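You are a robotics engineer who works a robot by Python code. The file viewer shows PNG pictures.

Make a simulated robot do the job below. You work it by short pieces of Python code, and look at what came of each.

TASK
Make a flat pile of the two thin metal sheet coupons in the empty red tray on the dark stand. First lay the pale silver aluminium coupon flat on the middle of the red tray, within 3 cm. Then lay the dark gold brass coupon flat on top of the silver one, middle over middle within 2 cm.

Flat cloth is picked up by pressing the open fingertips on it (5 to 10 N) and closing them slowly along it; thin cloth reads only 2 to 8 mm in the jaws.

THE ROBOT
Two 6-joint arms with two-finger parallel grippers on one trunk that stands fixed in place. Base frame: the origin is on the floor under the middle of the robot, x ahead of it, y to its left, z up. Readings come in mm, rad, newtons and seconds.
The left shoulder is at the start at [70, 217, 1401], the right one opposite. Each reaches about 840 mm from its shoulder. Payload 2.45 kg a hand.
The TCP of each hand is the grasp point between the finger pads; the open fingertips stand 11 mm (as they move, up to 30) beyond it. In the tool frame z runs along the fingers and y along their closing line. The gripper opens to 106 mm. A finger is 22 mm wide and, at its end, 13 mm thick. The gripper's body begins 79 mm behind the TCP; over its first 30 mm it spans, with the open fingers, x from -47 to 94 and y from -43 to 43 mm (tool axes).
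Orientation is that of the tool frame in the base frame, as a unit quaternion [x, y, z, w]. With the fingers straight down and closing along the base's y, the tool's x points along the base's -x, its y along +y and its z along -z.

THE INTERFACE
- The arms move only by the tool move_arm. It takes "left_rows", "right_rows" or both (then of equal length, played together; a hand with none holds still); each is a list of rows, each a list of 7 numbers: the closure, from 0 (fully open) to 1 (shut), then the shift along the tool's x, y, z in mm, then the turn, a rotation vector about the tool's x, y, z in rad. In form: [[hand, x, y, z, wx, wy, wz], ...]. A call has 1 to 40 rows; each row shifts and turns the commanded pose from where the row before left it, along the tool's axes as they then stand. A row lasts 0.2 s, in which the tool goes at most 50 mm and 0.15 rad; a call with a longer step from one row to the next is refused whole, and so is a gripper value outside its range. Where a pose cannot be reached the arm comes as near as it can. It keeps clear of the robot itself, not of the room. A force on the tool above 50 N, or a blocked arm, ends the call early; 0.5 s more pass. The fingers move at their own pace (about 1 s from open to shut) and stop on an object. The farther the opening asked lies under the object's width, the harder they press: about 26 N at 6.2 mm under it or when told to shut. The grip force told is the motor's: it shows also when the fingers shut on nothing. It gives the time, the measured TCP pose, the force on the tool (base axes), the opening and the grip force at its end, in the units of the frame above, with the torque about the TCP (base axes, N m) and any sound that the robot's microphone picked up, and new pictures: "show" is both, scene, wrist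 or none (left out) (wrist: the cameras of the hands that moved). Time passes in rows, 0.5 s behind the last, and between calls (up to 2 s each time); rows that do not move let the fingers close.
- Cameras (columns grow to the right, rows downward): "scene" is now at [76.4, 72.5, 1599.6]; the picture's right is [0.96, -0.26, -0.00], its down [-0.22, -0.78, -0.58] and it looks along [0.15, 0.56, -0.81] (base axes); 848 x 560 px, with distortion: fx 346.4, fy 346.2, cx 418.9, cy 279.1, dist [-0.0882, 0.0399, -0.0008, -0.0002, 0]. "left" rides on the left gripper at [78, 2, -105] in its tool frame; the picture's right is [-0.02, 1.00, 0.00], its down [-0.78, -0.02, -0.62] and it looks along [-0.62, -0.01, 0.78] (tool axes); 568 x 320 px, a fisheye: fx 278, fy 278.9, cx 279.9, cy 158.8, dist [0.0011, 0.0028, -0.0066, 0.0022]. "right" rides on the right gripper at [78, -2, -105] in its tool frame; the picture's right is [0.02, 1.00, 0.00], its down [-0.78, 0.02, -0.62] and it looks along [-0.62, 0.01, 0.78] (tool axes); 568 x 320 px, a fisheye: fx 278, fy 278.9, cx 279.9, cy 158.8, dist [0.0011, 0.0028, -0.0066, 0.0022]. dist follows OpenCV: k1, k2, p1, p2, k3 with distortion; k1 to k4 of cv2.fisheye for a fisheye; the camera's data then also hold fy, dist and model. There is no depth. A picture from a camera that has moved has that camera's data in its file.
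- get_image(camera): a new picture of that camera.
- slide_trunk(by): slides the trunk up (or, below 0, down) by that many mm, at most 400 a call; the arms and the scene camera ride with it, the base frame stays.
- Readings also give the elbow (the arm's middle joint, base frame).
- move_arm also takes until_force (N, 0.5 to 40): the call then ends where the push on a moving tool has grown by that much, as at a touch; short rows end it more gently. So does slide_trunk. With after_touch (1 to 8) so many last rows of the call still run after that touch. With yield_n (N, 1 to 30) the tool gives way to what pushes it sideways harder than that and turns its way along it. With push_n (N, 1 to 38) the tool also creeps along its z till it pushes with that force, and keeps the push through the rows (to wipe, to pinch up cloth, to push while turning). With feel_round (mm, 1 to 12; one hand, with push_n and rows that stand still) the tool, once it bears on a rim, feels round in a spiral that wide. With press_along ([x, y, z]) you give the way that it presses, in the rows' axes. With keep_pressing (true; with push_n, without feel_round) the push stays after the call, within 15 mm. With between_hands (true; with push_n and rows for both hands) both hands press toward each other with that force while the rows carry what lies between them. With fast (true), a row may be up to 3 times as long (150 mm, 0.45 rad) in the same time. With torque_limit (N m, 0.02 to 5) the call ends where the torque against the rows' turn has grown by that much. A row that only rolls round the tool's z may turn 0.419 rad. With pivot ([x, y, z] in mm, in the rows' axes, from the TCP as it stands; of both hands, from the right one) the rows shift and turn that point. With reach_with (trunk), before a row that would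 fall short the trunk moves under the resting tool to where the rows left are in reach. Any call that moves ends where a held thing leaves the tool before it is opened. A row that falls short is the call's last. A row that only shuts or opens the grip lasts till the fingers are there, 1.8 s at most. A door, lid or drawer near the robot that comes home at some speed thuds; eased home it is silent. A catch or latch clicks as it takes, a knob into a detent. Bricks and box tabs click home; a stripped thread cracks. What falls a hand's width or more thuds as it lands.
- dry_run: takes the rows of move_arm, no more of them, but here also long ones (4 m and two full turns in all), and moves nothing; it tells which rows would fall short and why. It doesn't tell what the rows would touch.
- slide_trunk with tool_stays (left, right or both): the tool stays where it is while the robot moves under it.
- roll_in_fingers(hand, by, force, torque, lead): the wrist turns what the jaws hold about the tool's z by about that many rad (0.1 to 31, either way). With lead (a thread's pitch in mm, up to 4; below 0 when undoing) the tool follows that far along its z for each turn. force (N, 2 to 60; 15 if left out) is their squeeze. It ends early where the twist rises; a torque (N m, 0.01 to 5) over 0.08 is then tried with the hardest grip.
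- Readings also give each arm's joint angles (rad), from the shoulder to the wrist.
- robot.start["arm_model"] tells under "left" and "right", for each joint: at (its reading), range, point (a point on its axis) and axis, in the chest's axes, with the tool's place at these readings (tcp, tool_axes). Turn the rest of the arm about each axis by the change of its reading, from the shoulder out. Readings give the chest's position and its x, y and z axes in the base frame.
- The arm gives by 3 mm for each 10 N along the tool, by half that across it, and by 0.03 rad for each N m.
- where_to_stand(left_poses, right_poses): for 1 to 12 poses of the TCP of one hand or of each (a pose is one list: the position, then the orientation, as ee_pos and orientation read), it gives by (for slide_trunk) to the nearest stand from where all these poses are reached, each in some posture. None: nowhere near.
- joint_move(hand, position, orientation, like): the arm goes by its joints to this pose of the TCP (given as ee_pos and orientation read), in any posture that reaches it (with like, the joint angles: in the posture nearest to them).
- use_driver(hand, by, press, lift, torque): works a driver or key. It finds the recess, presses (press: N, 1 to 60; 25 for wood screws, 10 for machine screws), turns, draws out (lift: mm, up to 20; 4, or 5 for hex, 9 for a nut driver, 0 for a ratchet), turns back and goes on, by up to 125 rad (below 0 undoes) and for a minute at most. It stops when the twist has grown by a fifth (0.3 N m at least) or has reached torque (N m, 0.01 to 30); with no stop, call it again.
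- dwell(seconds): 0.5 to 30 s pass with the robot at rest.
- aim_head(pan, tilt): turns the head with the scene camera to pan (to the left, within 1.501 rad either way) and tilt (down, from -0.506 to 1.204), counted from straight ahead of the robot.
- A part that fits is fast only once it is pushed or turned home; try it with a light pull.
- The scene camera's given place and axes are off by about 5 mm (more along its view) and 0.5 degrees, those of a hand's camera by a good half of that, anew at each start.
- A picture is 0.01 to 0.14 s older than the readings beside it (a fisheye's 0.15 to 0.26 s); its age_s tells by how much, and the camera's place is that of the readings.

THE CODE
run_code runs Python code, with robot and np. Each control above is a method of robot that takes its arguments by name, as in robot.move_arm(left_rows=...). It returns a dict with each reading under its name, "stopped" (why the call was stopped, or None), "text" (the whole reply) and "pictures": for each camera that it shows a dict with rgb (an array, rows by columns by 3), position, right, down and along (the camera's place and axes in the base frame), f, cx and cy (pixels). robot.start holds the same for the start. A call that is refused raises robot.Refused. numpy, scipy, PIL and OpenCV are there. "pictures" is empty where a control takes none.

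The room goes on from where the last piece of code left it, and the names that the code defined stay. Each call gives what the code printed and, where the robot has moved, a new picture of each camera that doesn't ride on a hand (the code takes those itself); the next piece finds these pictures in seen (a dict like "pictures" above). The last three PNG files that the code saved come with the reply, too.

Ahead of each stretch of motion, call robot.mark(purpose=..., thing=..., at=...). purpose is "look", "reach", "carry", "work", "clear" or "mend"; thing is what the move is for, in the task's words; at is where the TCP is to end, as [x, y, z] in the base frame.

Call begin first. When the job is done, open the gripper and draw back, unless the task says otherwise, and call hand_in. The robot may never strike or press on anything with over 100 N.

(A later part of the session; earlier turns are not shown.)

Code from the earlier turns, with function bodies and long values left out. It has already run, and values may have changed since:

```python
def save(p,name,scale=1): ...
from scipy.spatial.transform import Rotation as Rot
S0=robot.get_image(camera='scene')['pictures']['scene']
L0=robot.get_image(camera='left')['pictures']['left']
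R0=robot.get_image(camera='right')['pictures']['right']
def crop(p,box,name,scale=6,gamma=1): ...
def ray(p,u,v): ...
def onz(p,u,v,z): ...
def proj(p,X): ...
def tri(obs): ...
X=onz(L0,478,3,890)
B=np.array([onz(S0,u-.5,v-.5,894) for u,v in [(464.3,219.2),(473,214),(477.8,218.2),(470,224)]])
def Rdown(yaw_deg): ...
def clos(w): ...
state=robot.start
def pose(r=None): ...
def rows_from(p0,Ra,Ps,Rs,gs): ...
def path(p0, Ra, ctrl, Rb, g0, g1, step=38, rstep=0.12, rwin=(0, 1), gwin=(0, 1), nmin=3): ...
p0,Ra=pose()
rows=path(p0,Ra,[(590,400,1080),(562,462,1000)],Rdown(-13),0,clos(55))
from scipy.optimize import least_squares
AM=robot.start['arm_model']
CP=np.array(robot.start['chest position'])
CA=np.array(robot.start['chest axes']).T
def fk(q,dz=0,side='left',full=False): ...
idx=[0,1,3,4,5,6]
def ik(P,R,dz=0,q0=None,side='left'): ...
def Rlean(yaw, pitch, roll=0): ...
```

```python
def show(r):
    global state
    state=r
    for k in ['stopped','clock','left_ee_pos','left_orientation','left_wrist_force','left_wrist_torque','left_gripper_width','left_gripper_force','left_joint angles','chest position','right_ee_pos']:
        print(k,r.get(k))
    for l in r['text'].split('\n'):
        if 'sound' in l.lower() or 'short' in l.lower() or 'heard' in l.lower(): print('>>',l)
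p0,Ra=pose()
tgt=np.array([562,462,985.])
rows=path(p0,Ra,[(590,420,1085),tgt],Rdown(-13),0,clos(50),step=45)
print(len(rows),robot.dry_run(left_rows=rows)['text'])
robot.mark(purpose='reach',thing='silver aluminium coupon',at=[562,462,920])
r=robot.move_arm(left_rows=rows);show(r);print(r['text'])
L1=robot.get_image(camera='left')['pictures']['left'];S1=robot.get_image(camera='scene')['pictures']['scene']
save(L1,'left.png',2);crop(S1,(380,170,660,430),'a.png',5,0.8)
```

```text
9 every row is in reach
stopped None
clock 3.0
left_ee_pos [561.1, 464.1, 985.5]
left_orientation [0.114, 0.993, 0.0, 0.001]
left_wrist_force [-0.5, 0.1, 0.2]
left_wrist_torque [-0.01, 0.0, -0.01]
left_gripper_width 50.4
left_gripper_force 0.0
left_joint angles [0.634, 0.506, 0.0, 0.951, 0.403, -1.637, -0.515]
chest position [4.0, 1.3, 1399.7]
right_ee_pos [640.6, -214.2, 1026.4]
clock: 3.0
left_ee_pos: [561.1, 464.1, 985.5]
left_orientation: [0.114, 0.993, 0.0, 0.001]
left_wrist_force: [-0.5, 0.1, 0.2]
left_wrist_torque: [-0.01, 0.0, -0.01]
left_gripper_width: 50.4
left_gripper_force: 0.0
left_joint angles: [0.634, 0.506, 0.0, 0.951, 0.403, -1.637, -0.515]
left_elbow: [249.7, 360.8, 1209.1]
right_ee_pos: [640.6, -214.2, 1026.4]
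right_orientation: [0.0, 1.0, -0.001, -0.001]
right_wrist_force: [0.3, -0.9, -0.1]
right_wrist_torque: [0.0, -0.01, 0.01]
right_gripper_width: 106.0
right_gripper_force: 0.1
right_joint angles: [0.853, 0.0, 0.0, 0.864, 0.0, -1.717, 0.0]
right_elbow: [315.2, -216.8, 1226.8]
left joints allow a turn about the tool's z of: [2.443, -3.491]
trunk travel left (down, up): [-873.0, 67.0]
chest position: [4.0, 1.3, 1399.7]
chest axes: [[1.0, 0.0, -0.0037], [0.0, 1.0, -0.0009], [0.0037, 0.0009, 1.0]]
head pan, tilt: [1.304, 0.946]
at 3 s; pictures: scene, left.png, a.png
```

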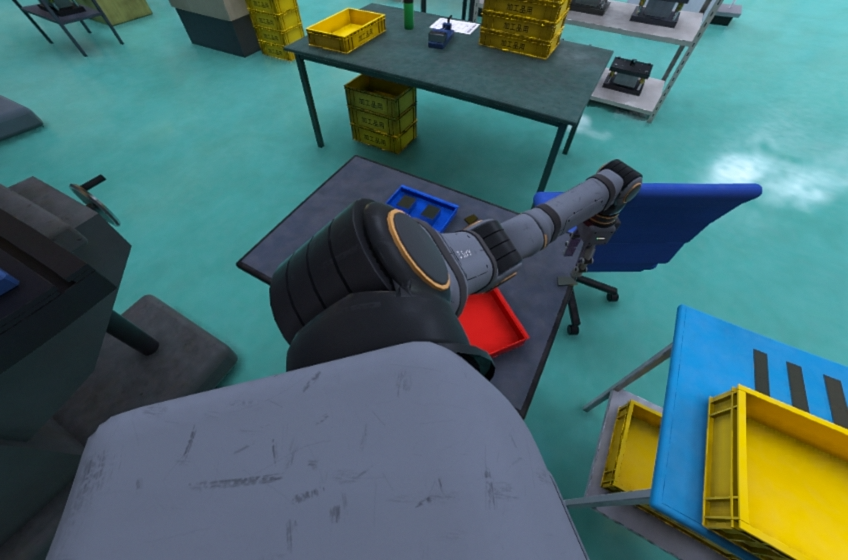

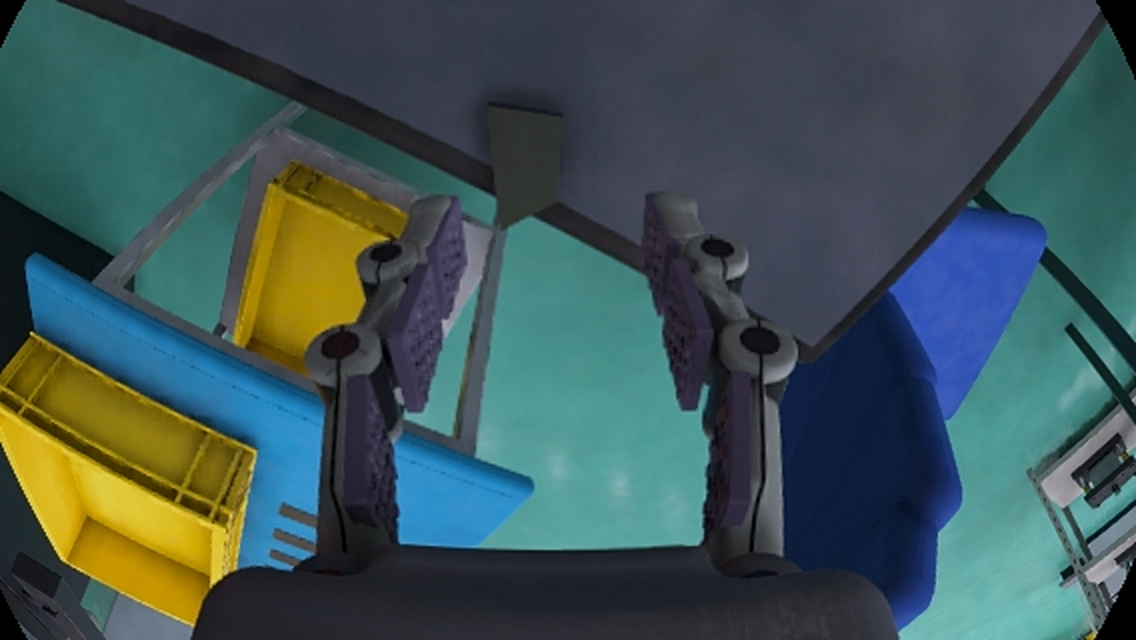

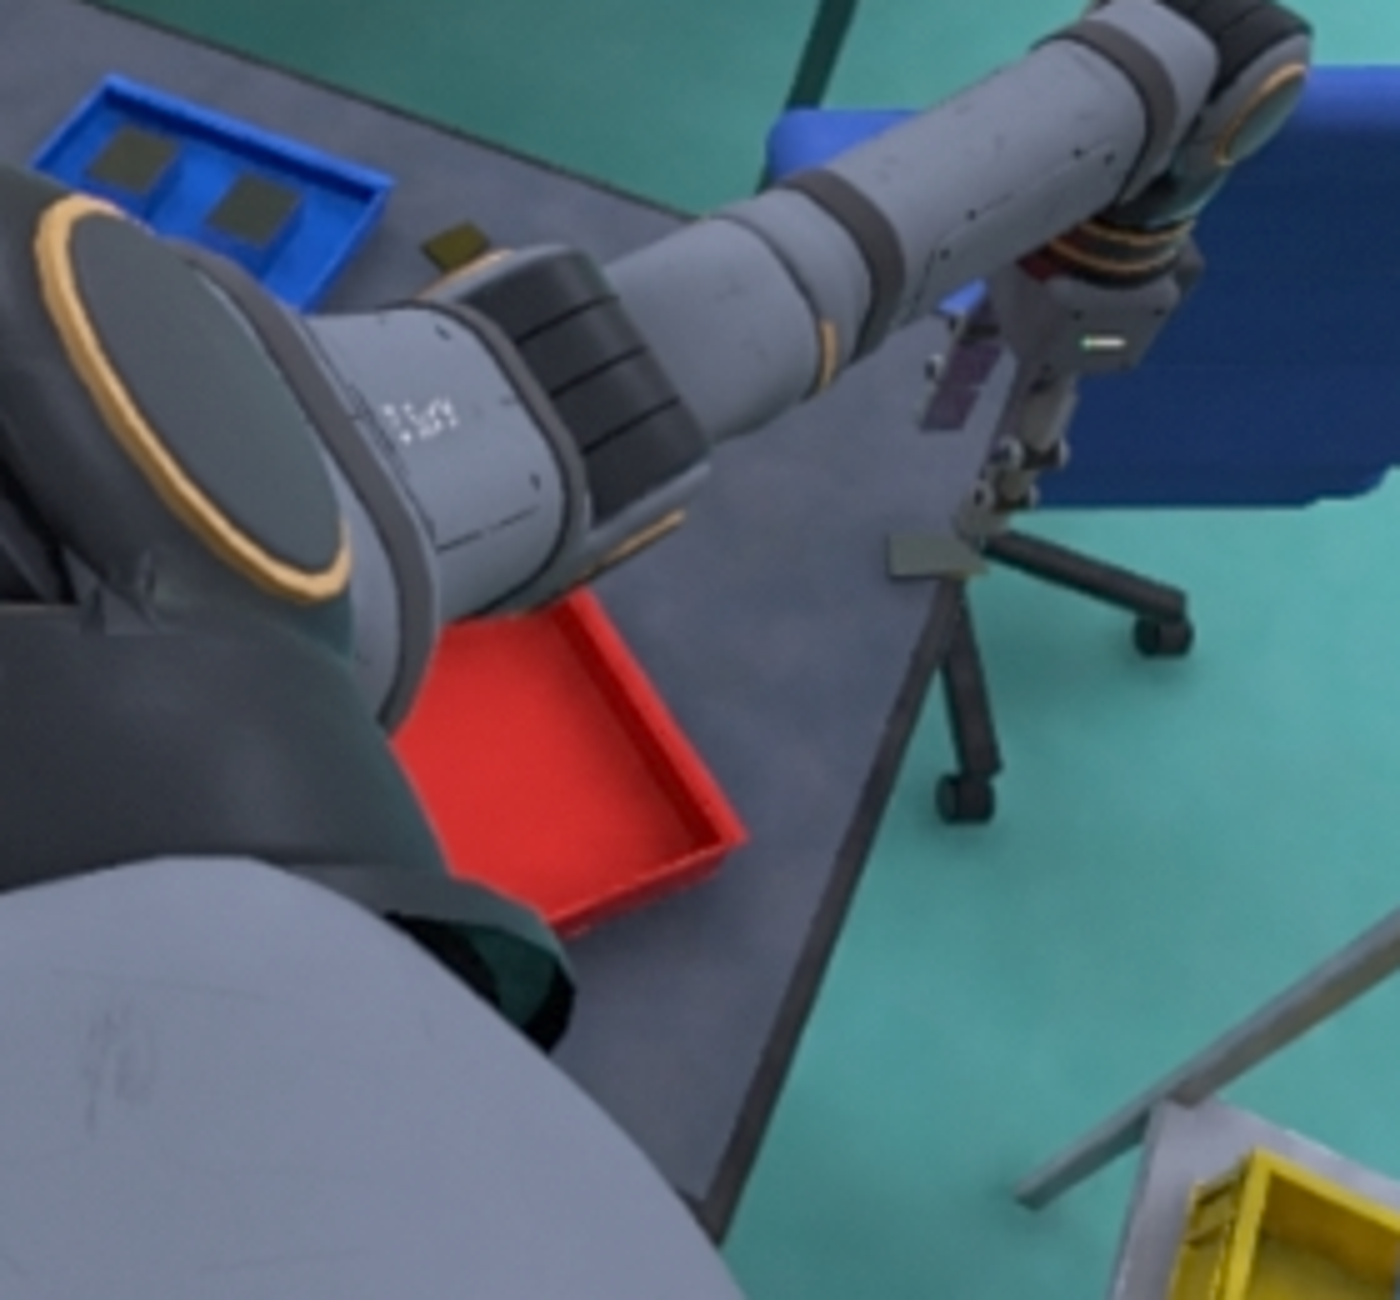

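```python
def avg(cam,n=8):
    ps=[robot.get_image(camera=cam)['pictures'][cam] for _ in range(n)]
    p=dict(ps[-1]);p['rgb']=np.mean([x['rgb'].astype(float) for x in ps],0).round().astype(np.uint8);return p
L1=avg('left');S1=avg('scene')
print({k:v for k,v in L1.items() if k!='rgb'})
crop(L1,(220,35,360,135),'left.png',10,0.6)
crop(S1,(545,265,590,300),'a.png',20,0.6)
crop(S1,(440,275,545,370),'b.png',10,0.8)
```

```text
{'position': array([ 485.9,  483.4, 1091.9]), 'right': array([0.249, 0.969, 0.003]), 'down': array([ 0.756, -0.196,  0.625]), 'along': array([ 0.606, -0.153, -0.781]), 'f': 278.0, 'cx': 279.9, 'cy': 158.8, 'fy': 278.9, 'dist': array([ 0.001,  0.003, -0.007,  0.002]), 'model': 'fisheye', 'age_s': 0.188}
at 3 s; pictures: left.png, a.png, b.png
```

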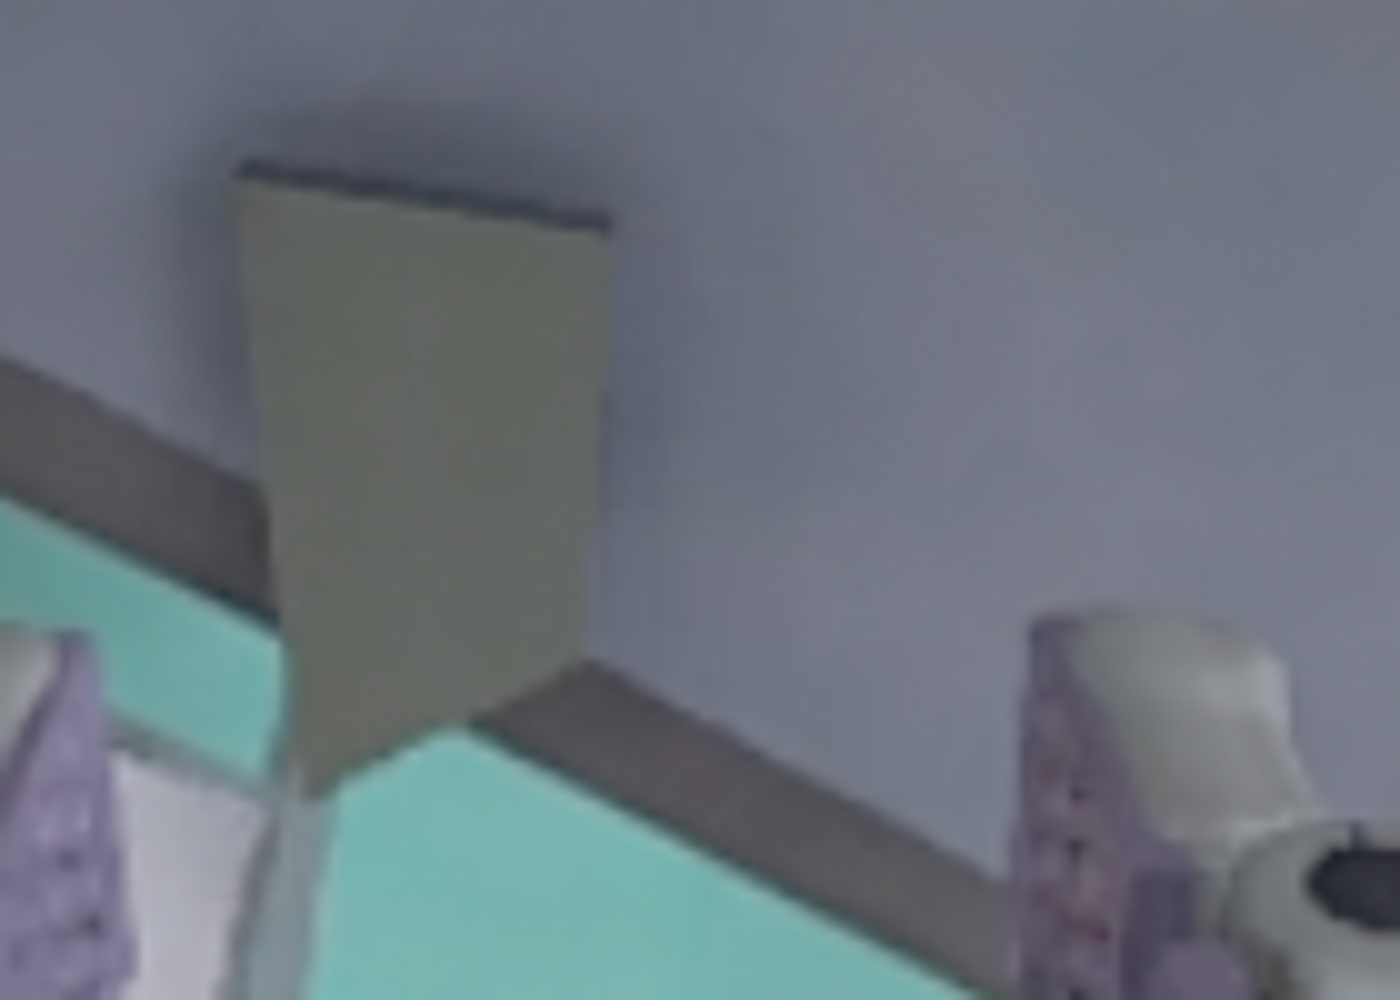

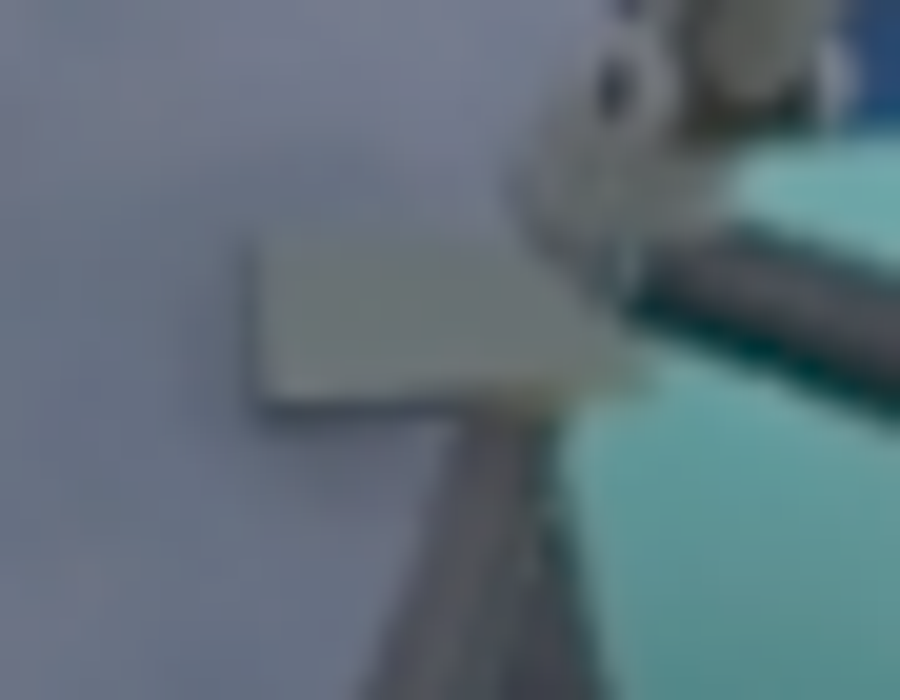

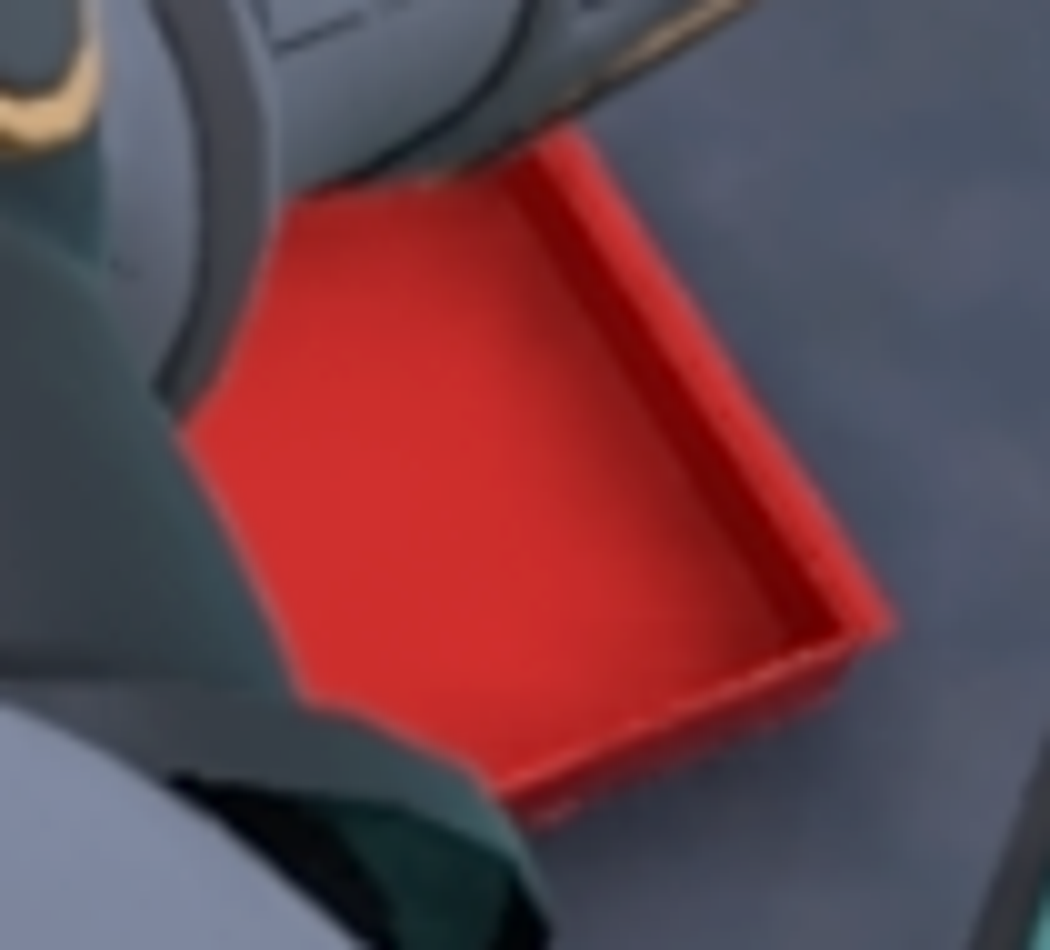

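```python
def cp(box,s,x,y): return (box[0]+x/s-.5,box[1]+y/s-.5)
l1=lambda x,y:cp((220,35),10,x,y); s1=lambda x,y:cp((545,265),20,x,y); l0=lambda x,y:cp((445,0),16,x,y)
print('tip',tri([(L1,*l1(303,805)),(L0,*l0(360,207))]),tri([(L1,*l1(303,805)),(S1,*s1(665,380))]))
print('c2',tri([(L1,*l1(582,657)),(L0,*l0(603,188))]))
print('c3',tri([(L1,*l1(235,180)),(S1,*s1(262,398))]))
print('c4',tri([(L1,*l1(612,235)),(S1,*s1(255,238))]))
print('stand corner',tri([(L1,406.5,173),(L0,511.7,95)]),tri([(L1,406.5,173),(S0,584.2,238.3)]))
def polyc(P):
    x,y=P[:,0],P[:,1];x1,y1=np.roll(x,-1),np.roll(y,-1);c=x*y1-x1*y;A=c.sum()/2
    return np.array([((x+x1)*c).sum(),((y+y1)*c).sum()])/(6*A)
def edges(P):
    for i in range(len(P)):
        e=P[(i+1)%len(P)]-P[i]; print('   ',P[i].round(1),np.linalg.norm(e).round(1),np.degrees(np.arctan2(e[1],e[0])).round(1))
    print('   centre',polyc(P))
for z in (890,894,898):
    A=np.array([onz(L1,*l1(x,y),z) for x,y in [(235,180),(303,805),(582,657),(612,235)]]);edges(A)
# thickness
z=894
T=onz(L1,*l1(420,206),z)
for t in (2,3,4,5,6): print(t,(proj(L1,T-[0,0,t])[0]+.5-[220,35])*10, (proj(L0,onz(L0,*l0(360,207),z)-[0,0,t])[0]+.5-[445,0])*16)
print('stand edge',[onz(L1,*l1(x,y),890).round(1) for x,y in [(0,355),(255,485),(590,658),(1000,875),(0,490),(275,630),(470,728),(970,995)]])
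b=lambda x,y:cp((440,275),10,x,y)
for z in (915,920,925):
    print(z,[onz(S1,*b(x,y),z).round() for x,y in [(900,630),(575,122),(495,795),(850,635),(530,150)]])
print([onz(S1,*b(x,y),892).round() for x,y in [(830,700),(540,828),(495,180),(790,645),(180,430),(285,205),(305,700)]])
a=lambda x,y:cp((370,170),10,x,y)
for z in (915,925): 
    P=np.array([onz(S0,*a(x,y),z) for x,y in [(150,335),(315,145),(888,355),(665,660)]]);edges(P)
```

```text
tip (array([584.597, 434.567, 903.   ]), [0.38019830011856304, 0.3801983001186877]) (array([580.039, 436.364, 909.222]), [0.8440285027438481, 0.8440285027437265])
c2 (array([578.247, 458.758, 901.868]), [0.3633352801163164, 0.3633352801164077])
c3 (array([531.094, 447.226, 908.682]), [2.1433918659335247, 2.143391865933639])
c4 (array([542.566, 470.366, 907.346]), [1.6407199718585792, 1.640719971858549])
stand corner (array([688.041, 564.954, 895.125]), [0.7081154215688594, 0.708115421568943]) (array([664.843, 555.88 , 920.68 ]), [1.675934540148468, 1.6759345401483572])
    [537.9 442.3 890. ] 54.3 -12.0
    [591.  431.1 890. ] 27.0 105.8
    [583.6 457.1 890. ] 35.8 161.8
    [549.6 468.3 890. ] 28.5 -114.3
   centre [564.765 448.939]
    [536.8 443.1 894. ] 53.2 -12.0
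    [588.9 432.1 894. ] 26.5 105.8
    [581.7 457.6 894. ] 35.1 161.8
    [548.3 468.6 894. ] 27.9 -114.3
   centre [563.202 449.622]
    [535.8 444.  898. ] 52.1 -12.0
    [586.8 433.2 898. ] 25.9 105.8
    [579.7 458.1 898. ] 34.4 161.8
    [547.  468.9 898. ] 27.3 -114.3
   centre [561.64  450.305]
2 [421.156 197.591] [345.817 201.564]
3 [421.912 193.664] [338.687 198.88 ]
4 [422.662 189.773] [331.586 196.213]
5 [423.406 185.917] [324.513 193.564]
6 [424.143 182.096] [317.469 190.931]
stand edge [array([546.1, 420.4, 890. ]), array([562.3, 436.2, 890. ]), array([583.9, 457.7, 890. ]), array([612.2, 486.4, 890. ]), array([556.9, 416.5, 890. ]), array([574.8, 433.8, 890. ]), array([587.6, 446.6, 890. ]), array([623.7, 481.7, 890. ])]
915 [array([395., 333., 915.]), array([378., 478., 915.]), array([295., 321., 915.]), array([384., 335., 915.]), array([365., 473., 915.])]
920 [array([393., 331., 920.]), array([376., 475., 920.]), array([293., 319., 920.]), array([382., 333., 920.]), array([363., 470., 920.])]
925 [array([390., 329., 925.]), array([374., 472., 925.]), array([292., 318., 925.]), array([379., 331., 925.]), array([360., 467., 925.])]
[array([383., 330., 892.]), array([309., 320., 892.]), array([363., 481., 892.]), array([380., 345., 892.]), array([265., 435., 892.]), array([310., 488., 892.]), array([270., 362., 892.])]
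    [179.  839.4 915. ] 96.9 46.8
    [245.3 910.1 915. ] 193.8 -44.6
    [383.2 774.  915. ] 138.1 -134.9
    [285.8 676.1 915. ] 195.1 123.2
   centre [277.078 795.638]
    [177.5 828.2 925. ] 95.5 46.8
    [242.9 897.9 925. ] 190.9 -44.6
    [378.7 763.7 925. ] 136.0 -134.9
    [282.8 667.3 925. ] 192.3 123.2
   centre [274.147 785.075]
at 3 s; pictures: none, as the robot has not moved
```

```python
def tool_ray(p,r,u,v):
    P,R=pose(r);o,d=ray(p,u,v);return R.inv().apply(o-P),R.inv().apply(d)
r1=state
for (p,r,u,v) in [(L1,r1,*l1(1032,622)),(L1,r1,*l1(92,635)),(L0,robot.start,382.5,113),(L0,robot.start,171,116)]:
    o,d=tool_ray(p,r,u,v); print(o.round(1),[(o+d*(x-o[0])/d[0]).round(1) for x in (11,10,9)])
A=np.array([onz(L1,*l1(x,y),902) for x,y in [(235,180),(303,805),(582,657),(612,235)]]);edges(A)
print([onz(S1,*s1(x,y),902).round(1) for x,y in [(262,398),(665,380),(255,238)]], onz(S0,584.2,238.3,896), onz(L1,406.5,173,896))
crop(L1,(190,85,380,215),'a.png',7,0.7)
crop(L0,(360,100,460,200),'b.png',8,0.7)
for dz in (0,30,60):
    for tip,yaw,pit in [((290,400,900),-15,0),((290,400,950),-15,0),((290,400,980),-15,0),((315,420,900),-15,0),((315,420,950),-15,0),((315,420,980),-15,0),((315,420,1010),-15,0)]:
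        R=Rlean(yaw,pit);P=np.array(tip)-R.apply([0,0,29]);q,e=ik(P,R,dz)
        print(dz,tip,yaw,pit,'err %.1f'%e,q,fk(q,dz,full=True)[2][3].round())
```

```text
[  77.4    1.8 -106.6] [array([11. , 24. , 30.4]), array([10. , 24.4, 32.4]), array([ 9. , 24.7, 34.5])]
[  77.4    1.8 -106.6] [array([ 11. , -27.7,  31.5]), array([ 10. , -28.2,  33.6]), array([  9. , -28.6,  35.7])]
[  78.8    2.2 -104.4] [array([11. , 54.3, 17.6]), array([10. , 55.1, 19.4]), array([ 9. , 55.8, 21.2])]
[  78.8    2.2 -104.4] [array([ 11. , -57.3,  18.9]), array([ 10. , -58.2,  20.7]), array([  9. , -59.1,  22.5])]
    [534.8 444.8 902. ] 51.0 -12.0
    [584.7 434.2 902. ] 25.4 105.8
    [577.8 458.7 902. ] 33.7 161.8
    [545.8 469.2 902. ] 26.8 -114.3
   centre [560.077 450.987]
[array([533.2, 451.4, 902. ]), array([584.3, 440.1, 902. ]), array([544.5, 473.9, 902. ])] [688.377 574.93  896.   ] [688.04  565.118 896.   ]
0 (290, 400, 900) -15 0 err 0.0 [-0.735  1.345  0.     2.009  1.029 -1.004  0.25 ] [  48.  507. 1332.]
0 (290, 400, 950) -15 0 err 25.5 [-0.734  1.57   0.     2.069  1.169 -0.985  0.367] [  92.  515. 1381.]
0 (290, 400, 980) -15 0 err 40.4 [-0.646  1.57   0.     2.099  1.215 -1.096  0.365] [  94.  515. 1383.]
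0 (315, 420, 900) -15 0 err 0.0 [-0.57   1.183  0.     1.907  1.02  -1.155  0.078] [  34.  492. 1290.]
0 (315, 420, 950) -15 0 err 16.4 [-0.687  1.57   0.     1.981  1.258 -0.978  0.248] [  93.  515. 1382.]
0 (315, 420, 980) -15 0 err 30.9 [-0.601  1.57   0.     2.003  1.297 -1.086  0.245] [  95.  515. 1384.]
0 (315, 420, 1010) -15 0 err 43.4 [-0.51   1.57   0.     2.023  1.339 -1.196  0.243] [  96.  515. 1387.]
30 (290, 400, 900) -15 0 err 0.0 [-0.6    1.024  0.     1.923  0.868 -1.179  0.063] [   7.  471. 1287.]
30 (290, 400, 950) -15 0 err 8.7 [-0.813  1.57   0.     2.038  1.127 -0.879  0.371] [  90.  515. 1410.]
30 (290, 400, 980) -15 0 err 25.5 [-0.734  1.57   0.     2.069  1.169 -0.985  0.367] [  92.  515. 1411.]
30 (315, 420, 900) -15 0 err 0.0 [-0.483  0.97   0.     1.823  0.883 -1.239 -0.043] [  18.  463. 1269.]
30 (315, 420, 950) -15 0 err 0.0 [-0.737  1.523  0.     1.958  1.201 -0.916  0.234] [  83.  514. 1401.]
30 (315, 420, 980) -15 0 err 16.4 [-0.687  1.57   0.     1.981  1.258 -0.978  0.248] [  93.  515. 1412.]
30 (315, 420, 1010) -15 0 err 30.9 [-0.601  1.57   0.     2.003  1.297 -1.086  0.245] [  95.  515. 1414.]
60 (290, 400, 900) -15 0 err 0.0 [-0.529  0.849  0.     1.829  0.76  -1.221 -0.056] [  -4.  440. 1276.]
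60 (290, 400, 950) -15 0 err 0.0 [-0.672  1.201  0.     1.981  0.963 -1.095  0.17 ] [  27.  494. 1359.]
60 (290, 400, 980) -15 0 err 8.7 [-0.814  1.57   0.     2.038  1.127 -0.879  0.371] [  90.  515. 1440.]
60 (315, 420, 900) -15 0 err 0.0 [-0.423  0.826  0.     1.729  0.782 -1.257 -0.139] [  14.  436. 1265.]
60 (315, 420, 950) -15 0 err 0.0 [-0.535  1.099  0.     1.88   0.968 -1.195  0.034] [  27.  482. 1330.]
60 (315, 420, 980) -15 0 err 0.0 [-0.737  1.523  0.     1.958  1.201 -0.916  0.234] [  83.  514. 1431.]
60 (315, 420, 1010) -15 0 err 16.4 [-0.687  1.57   0.     1.981  1.258 -0.978  0.248] [  93.  515. 1442.]
at 3 s; pictures: a.png, b.png
```

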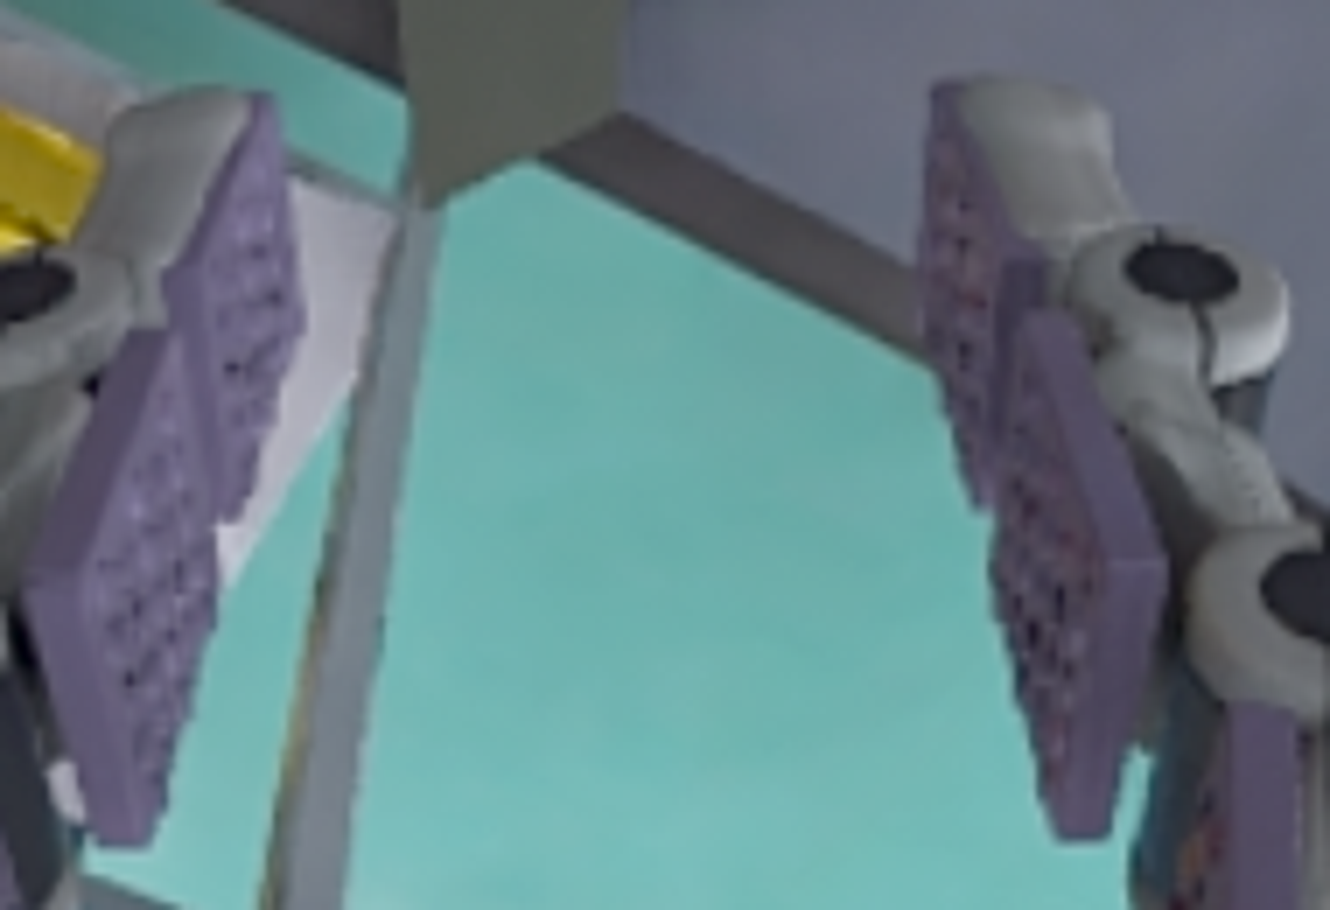

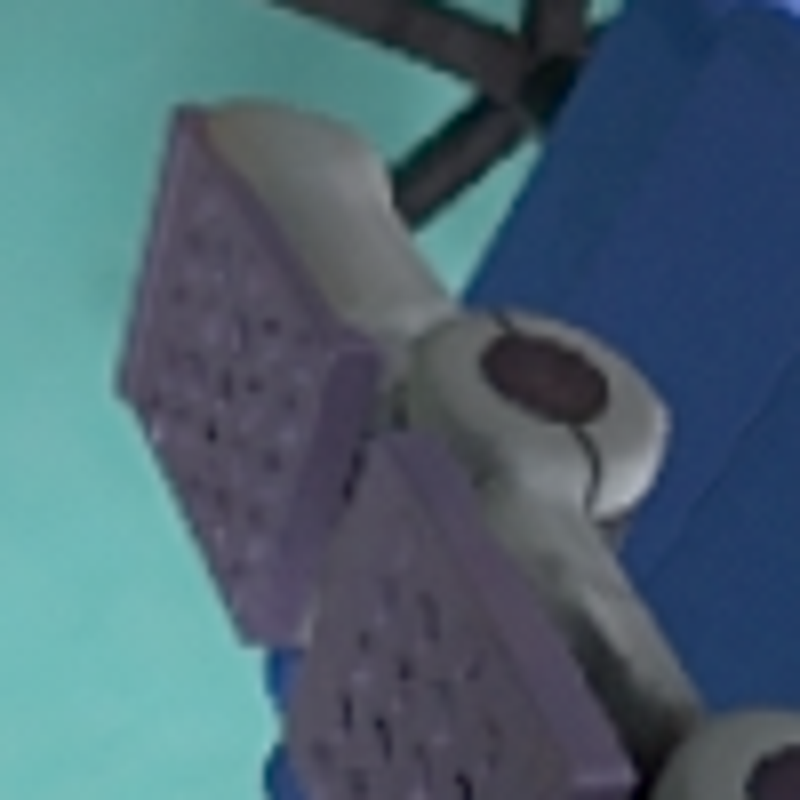

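```python
print('bin rim corner',tri([(S0,739,385.5),(R0,425,29)]),tri([(L0,53,40),(R0,425,29)]),tri([(S0,739,385.5),(L0,205,152)]),tri([(L0,205,152),(R0,425,29)]))
print('other',tri([(L0,205,152),(R0,493,187)]),tri([(L0,53,40),(R0,160,238)]),tri([(L0,23,197),(R0,160,238)]))
print('floor',tri([(L0,45,173),(R0,206,212)]))
print('blue table corner',tri([(S0,680,307),(L0,347,171)]),tri([(L1,266,244),(L0,347,171)]))
Bc=np.array([404,724,897.])
for dz in (-60,-80,-100,-120,-140):
    for pit in (0,4,6,8,10):
        out=[]
        for h in (0,50):
            R=Rlean(25,pit);P=Bc+[0,0,h]-R.apply([0,0,29]);q,e=ik(P,R,dz);out.append((round(e,1),q.round(2)))
        print(dz,pit,out)
for yaw in (7,25,45,70,97):
    for pit in (0,6):
        out=[]
        for z in (905,950):
            R=Rlean(yaw,pit);P=np.array([314,415,z])-R.apply([0,0,29]);q,e=ik(P,R,62);out.append((round(e,1),q.round(2)))
        print(yaw,pit,out)
```

```text
bin rim corner (array([655.087,  18.662, 921.759]), [116.60267496662108, 116.60267496662118]) (array([597.356, -85.438, 893.589]), [2.24211135527622, 2.242111355276352]) (array([785.363, 111.365, 899.562]), [0.7577658670625865, 0.7577658670626093]) (array([711.126,  41.051, 824.04 ]), [121.7572441685257, 121.75724416852545])
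other (array([793.459, 108.749, 895.217]), [4.606659305204721, 4.606659305204426]) (array([ 608.777, -160.143, 1000.286]), [129.49504467967037, 129.4950446796705]) (array([ 905.79 , -397.078,  898.388]), [3.4281012551591026, 3.4281012551593633])
floor (array([ 878.584, -323.519,  852.874]), [10.773113702007494, 10.773113702007496])
blue table corner (array([961.112, 360.724, 741.118]), [2.1027196691579504, 2.1027196691578327]) (array([921.728, 344.637, 786.068]), [0.20229818856650883, 0.20229818856644294])
-60 0 [(np.float64(13.0), array([ 0.87,  0.92,  0.  ,  0.19,  0.56, -1.31, -0.5 ])), (np.float64(1.7), array([ 0.98,  0.95,  0.  ,  0.19,  0.48, -1.41, -0.51]))]
-60 4 [(np.float64(1.8), array([ 0.85,  0.93,  0.  ,  0.19,  0.62, -1.26, -0.52])), (np.float64(0.0), array([ 0.59,  1.03,  0.  ,  0.58,  0.82, -1.45, -0.36]))]
-60 6 [(np.float64(0.0), array([ 0.62,  0.97,  0.  ,  0.43,  0.79, -1.3 , -0.44])), (np.float64(0.0), array([ 0.47,  1.07,  0.  ,  0.68,  0.93, -1.42, -0.32]))]
-60 8 [(np.float64(0.0), array([ 0.48,  1.  ,  0.  ,  0.57,  0.91, -1.28, -0.38])), (np.float64(0.0), array([ 0.36,  1.11,  0.  ,  0.76,  1.03, -1.37, -0.27]))]
-60 10 [(np.float64(0.0), array([ 0.36,  1.03,  0.  ,  0.66,  1.01, -1.24, -0.33])), (np.float64(0.0), array([ 0.25,  1.15,  0.  ,  0.83,  1.13, -1.32, -0.23]))]
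-80 0 [(np.float64(8.1), array([ 0.91,  0.94,  0.  ,  0.19,  0.53, -1.35, -0.5 ])), (np.float64(0.0), array([ 0.87,  0.98,  0.  ,  0.37,  0.57, -1.51, -0.46]))]
-80 4 [(np.float64(0.0), array([ 0.69,  0.97,  0.  ,  0.42,  0.73, -1.37, -0.44])), (np.float64(0.0), array([ 0.56,  1.06,  0.  ,  0.65,  0.86, -1.5 , -0.33]))]
-80 6 [(np.float64(0.0), array([ 0.53,  1.01,  0.  ,  0.56,  0.86, -1.35, -0.38])), (np.float64(0.0), array([ 0.44,  1.1 ,  0.  ,  0.74,  0.97, -1.46, -0.29]))]
-80 8 [(np.float64(0.0), array([ 0.41,  1.04,  0.  ,  0.66,  0.97, -1.32, -0.33])), (np.float64(0.0), array([ 0.33,  1.15,  0.  ,  0.82,  1.07, -1.4 , -0.24]))]
-80 10 [(np.float64(0.0), array([ 0.31,  1.08,  0.  ,  0.74,  1.06, -1.28, -0.29])), (np.float64(0.0), array([ 0.22,  1.2 ,  0.  ,  0.88,  1.18, -1.34, -0.2 ]))]
-100 0 [(np.float64(3.7), array([ 0.96,  0.95,  0.  ,  0.19,  0.49, -1.39, -0.51])), (np.float64(0.0), array([ 0.81,  1.01,  0.  ,  0.47,  0.62, -1.58, -0.42]))]
-100 4 [(np.float64(0.0), array([ 0.61,  1.01,  0.  ,  0.54,  0.8 , -1.43, -0.38])), (np.float64(0.0), array([ 0.54,  1.09,  0.  ,  0.71,  0.89, -1.54, -0.31]))]
-100 6 [(np.float64(0.0), array([ 0.48,  1.05,  0.  ,  0.65,  0.91, -1.4 , -0.33])), (np.float64(0.0), array([ 0.43,  1.14,  0.  ,  0.79,  1.  , -1.49, -0.26]))]
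-100 8 [(np.float64(0.0), array([ 0.37,  1.09,  0.  ,  0.73,  1.01, -1.36, -0.29])), (np.float64(0.0), array([ 0.31,  1.19,  0.  ,  0.86,  1.11, -1.43, -0.22]))]
-100 10 [(np.float64(0.0), array([ 0.27,  1.12,  0.  ,  0.81,  1.11, -1.3 , -0.25])), (np.float64(0.0), array([ 0.19,  1.24,  0.  ,  0.92,  1.23, -1.36, -0.18]))]
-120 0 [(np.float64(0.0), array([ 0.95,  0.96,  0.  ,  0.25,  0.5 , -1.45, -0.49])), (np.float64(0.0), array([ 0.8 ,  1.04,  0.  ,  0.54,  0.65, -1.63, -0.4 ]))]
-120 4 [(np.float64(0.0), array([ 0.57,  1.05,  0.  ,  0.62,  0.84, -1.48, -0.35])), (np.float64(0.0), array([ 0.54,  1.12,  0.  ,  0.75,  0.9 , -1.58, -0.29]))]
-120 6 [(np.float64(0.0), array([ 0.45,  1.09,  0.  ,  0.71,  0.95, -1.44, -0.3 ])), (np.float64(0.0), array([ 0.43,  1.17,  0.  ,  0.82,  1.02, -1.53, -0.24]))]
-120 8 [(np.float64(0.0), array([ 0.34,  1.13,  0.  ,  0.79,  1.06, -1.39, -0.26])), (np.float64(0.0), array([ 0.31,  1.22,  0.  ,  0.89,  1.14, -1.46, -0.2 ]))]
-120 10 [(np.float64(0.0), array([ 0.23,  1.17,  0.  ,  0.86,  1.15, -1.33, -0.22])), (np.float64(0.0), array([ 0.17,  1.29,  0.  ,  0.95,  1.27, -1.38, -0.16]))]
-140 0 [(np.float64(0.0), array([ 0.83,  1.  ,  0.  ,  0.43,  0.6 , -1.55, -0.43])), (np.float64(0.0), array([ 0.8 ,  1.05,  0.  ,  0.58,  0.65, -1.68, -0.38]))]
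-140 4 [(np.float64(0.0), array([ 0.55,  1.08,  0.  ,  0.68,  0.87, -1.52, -0.32])), (np.float64(0.0), array([ 0.56,  1.15,  0.  ,  0.78,  0.91, -1.62, -0.28]))]
-140 6 [(np.float64(0.0), array([ 0.43,  1.12,  0.  ,  0.77,  0.99, -1.48, -0.27])), (np.float64(0.0), array([ 0.44,  1.2 ,  0.  ,  0.85,  1.04, -1.57, -0.23]))]
-140 8 [(np.float64(0.0), array([ 0.32,  1.17,  0.  ,  0.84,  1.09, -1.42, -0.23])), (np.float64(0.0), array([ 0.31,  1.26,  0.  ,  0.92,  1.17, -1.49, -0.18]))]
-140 10 [(np.float64(0.0), array([ 0.2 ,  1.22,  0.  ,  0.9 ,  1.2 , -1.35, -0.19])), (np.float64(0.0), array([ 0.16,  1.33,  0.  ,  0.98,  1.31, -1.4 , -0.14]))]
7 0 [(np.float64(0.0), array([-0.43,  0.83,  0.  ,  1.75,  0.78, -1.26,  0.26])), (np.float64(0.0), array([-0.53,  1.07,  0.  ,  1.89,  0.94, -1.21,  0.42]))]
7 6 [(np.float64(0.0), array([-0.55,  0.9 ,  0.  ,  1.81,  0.77, -1.08,  0.34])), (np.float64(0.0), array([-0.7 ,  1.25,  0.  ,  1.95,  0.94, -0.95,  0.58]))]
25 0 [(np.float64(0.0), array([-0.43,  0.83,  0.  ,  1.75,  0.78, -1.26,  0.58])), (np.float64(0.0), array([-0.53,  1.07,  0.  ,  1.89,  0.94, -1.21,  0.73]))]
25 6 [(np.float64(0.0), array([-0.53,  0.87,  0.  ,  1.83,  0.71, -1.13,  0.67])), (np.float64(0.0), array([-0.66,  1.18,  0.  ,  1.96,  0.87, -1.03,  0.89]))]
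45 0 [(np.float64(0.0), array([-0.43,  0.83,  0.  ,  1.75,  0.78, -1.26,  0.93])), (np.float64(0.0), array([-0.53,  1.07,  0.  ,  1.89,  0.94, -1.21,  1.08]))]
45 6 [(np.float64(0.0), array([-0.5 ,  0.83,  0.  ,  1.83,  0.65, -1.19,  1.02])), (np.float64(0.0), array([-0.61,  1.1 ,  0.  ,  1.96,  0.81, -1.13,  1.21]))]
70 0 [(np.float64(0.0), array([-0.43,  0.83,  0.  ,  1.75,  0.78, -1.26,  1.36])), (np.float64(0.0), array([-0.53,  1.07,  0.  ,  1.89,  0.94, -1.21,  1.52]))]
70 6 [(np.float64(0.0), array([-0.46,  0.78,  0.  ,  1.82,  0.6 , -1.28,  1.43])), (np.float64(0.0), array([-0.54,  1.01,  0.  ,  1.95,  0.76, -1.26,  1.59]))]
97 0 [(np.float64(0.0), array([-0.43,  0.83,  0.  ,  1.75,  0.78, -1.26,  1.83])), (np.float64(0.0), array([-0.53,  1.07,  0.  ,  1.89,  0.94, -1.21,  1.99]))]
97 6 [(np.float64(0.0), array([-0.41,  0.74,  0.  ,  1.79,  0.59, -1.36,  1.87])), (np.float64(0.0), array([-0.47,  0.94,  0.  ,  1.92,  0.74, -1.36,  2.01]))]
at 3 s; pictures: none, as the robot has not moved
```

```python
p0,Ra=pose()
rows=path(p0,Ra,[(560.3,452.8,960),(560.3,452.8,934)],Rdown(-15),clos(50),clos(38),step=18,gwin=(0,0.3))
print(len(rows),robot.dry_run(left_rows=rows)['text'])
robot.mark(purpose='reach',thing='silver aluminium coupon',at=[560,453,926])
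r=robot.move_arm(left_rows=rows);show(r)
L2=avg('left',4);r2=r
crop(L2,(180,60,390,220),'left.png',6,0.7)
print((proj(L2,A)+.5-[180,60])*6)
```

```text
4 every row is in reach
stopped None
clock 4.4
left_ee_pos [559.1, 451.4, 934.1]
left_orientation [0.129, 0.992, 0.0, 0.0]
left_wrist_force [-0.1, 0.2, 0.0]
left_wrist_torque [0.03, -0.01, 0.0]
left_gripper_width 38.1
left_gripper_force 0.0
left_joint angles [0.634, 0.449, 0.0, 0.819, 0.358, -1.504, -0.562]
chest position [4.1, 1.4, 1399.7]
right_ee_pos [640.6, -214.2, 1026.3]
[[458.012 128.98 ]
 [516.57  587.711]
 [729.253 480.937]
 [757.998 168.294]]
at 4 s; pictures: scene, left.png
```

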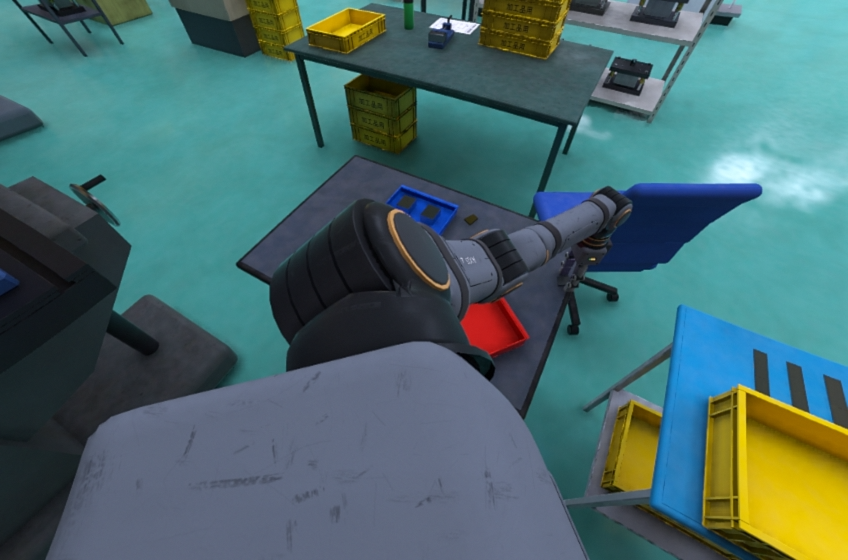

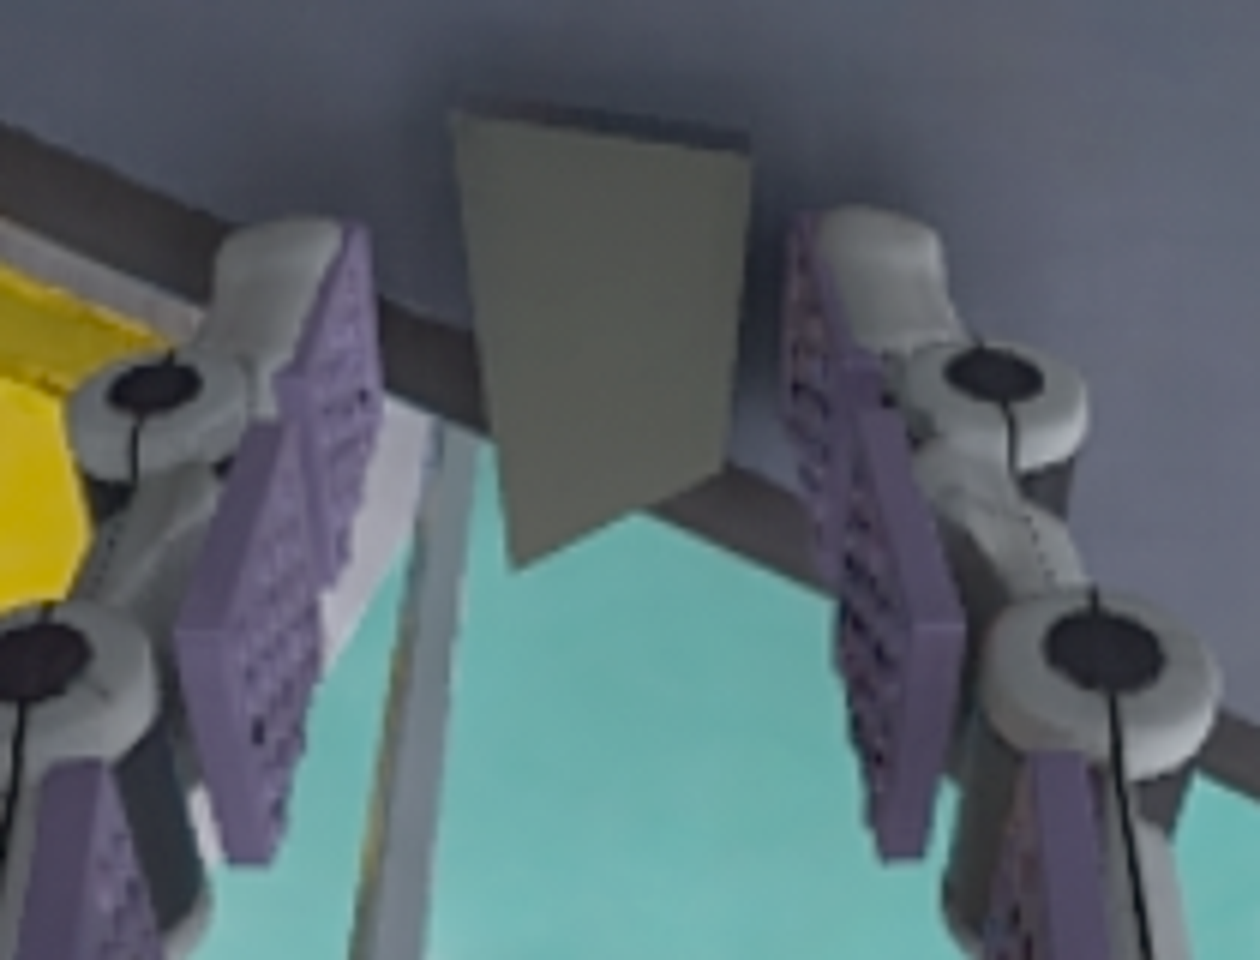

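```python
l2=lambda x,y:cp((180,60),6,x,y)
for a1,a2 in zip([(235,180),(303,805),(582,657),(612,235)],[(452,112),(513,572),(724,467),(752,155)]):
    print(tri([(L1,*l1(*a1)),(L2,*l2(*a2))]))
print(tri([(L2,*l2(513,572)),(L0,*l0(360,207))]),tri([(L2,*l2(724,467)),(L0,*l0(603,188))]))
g=clos(38)
rows=[[g,0,1.2,2,0,0,0],[g,0,0.8,2,0,0,0]]+[[g,0,0,1.2,0,0,0]]*12+[[g,0,0,-1.5,0,0,0]]
r=robot.move_arm(left_rows=rows,until_force=3,after_touch=1);show(r);print(r['text'][:500])
L3=avg('left',4);r3=r
crop(L3,(180,60,390,220),'left.png',6,0.7)
```

```text
(array([539.298, 441.201, 884.454]), [0.0006197807698843559, 0.0006197807699140046])
(array([590.199, 431.499, 891.478]), [0.028847820272538283, 0.028847820272597986])
(array([582.337, 457.495, 892.615]), [0.06703567616497022, 0.06703567616490826])
(array([549.005, 468.531, 891.563]), [0.15062731411726465, 0.15062731411721458])
(array([584.092, 434.813, 901.743]), [1.165724005191183, 1.165724005191196]) (array([577.823, 458.876, 900.946]), [1.0244262524364225, 1.0244262524365673])
stopped None
clock 6.7
left_ee_pos [559.5, 452.2, 930.5]
left_orientation [0.129, 0.992, 0.001, 0.0]
left_wrist_force [0.1, 0.0, 0.3]
left_wrist_torque [-0.02, 0.0, 0.01]
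left_gripper_width 38.1
left_gripper_force 0.1
left_joint angles [0.639, 0.447, 0.0, 0.801, 0.353, -1.492, -0.567]
chest position [4.2, 1.3, 1399.7]
right_ee_pos [640.7, -214.2, 1026.4]
clock: 6.7
left_ee_pos: [559.5, 452.2, 930.5]
left_orientation: [0.129, 0.992, 0.001, 0.0]
left_wrist_force: [0.1, 0.0, 0.3]
left_wrist_torque: [-0.02, 0.0, 0.01]
left_gripper_width: 38.1
left_gripper_force: 0.1
left_joint angles: [0.639, 0.447, 0.0, 0.801, 0.353, -1.492, -0.567]
left_elbow: [254.4, 348.1, 1202.3]
right_ee_pos: [640.7, -214.2, 1026.4]
right_orientation: [0.0, 1.0, -0.001, -0.001]
right_wrist_force: [-0.7, -0.2, -0.4]
right_wrist_torque: [0.03, 0.0, 0.04]
right_gripper_width: 106
at 7 s; pictures: scene, left.png
```

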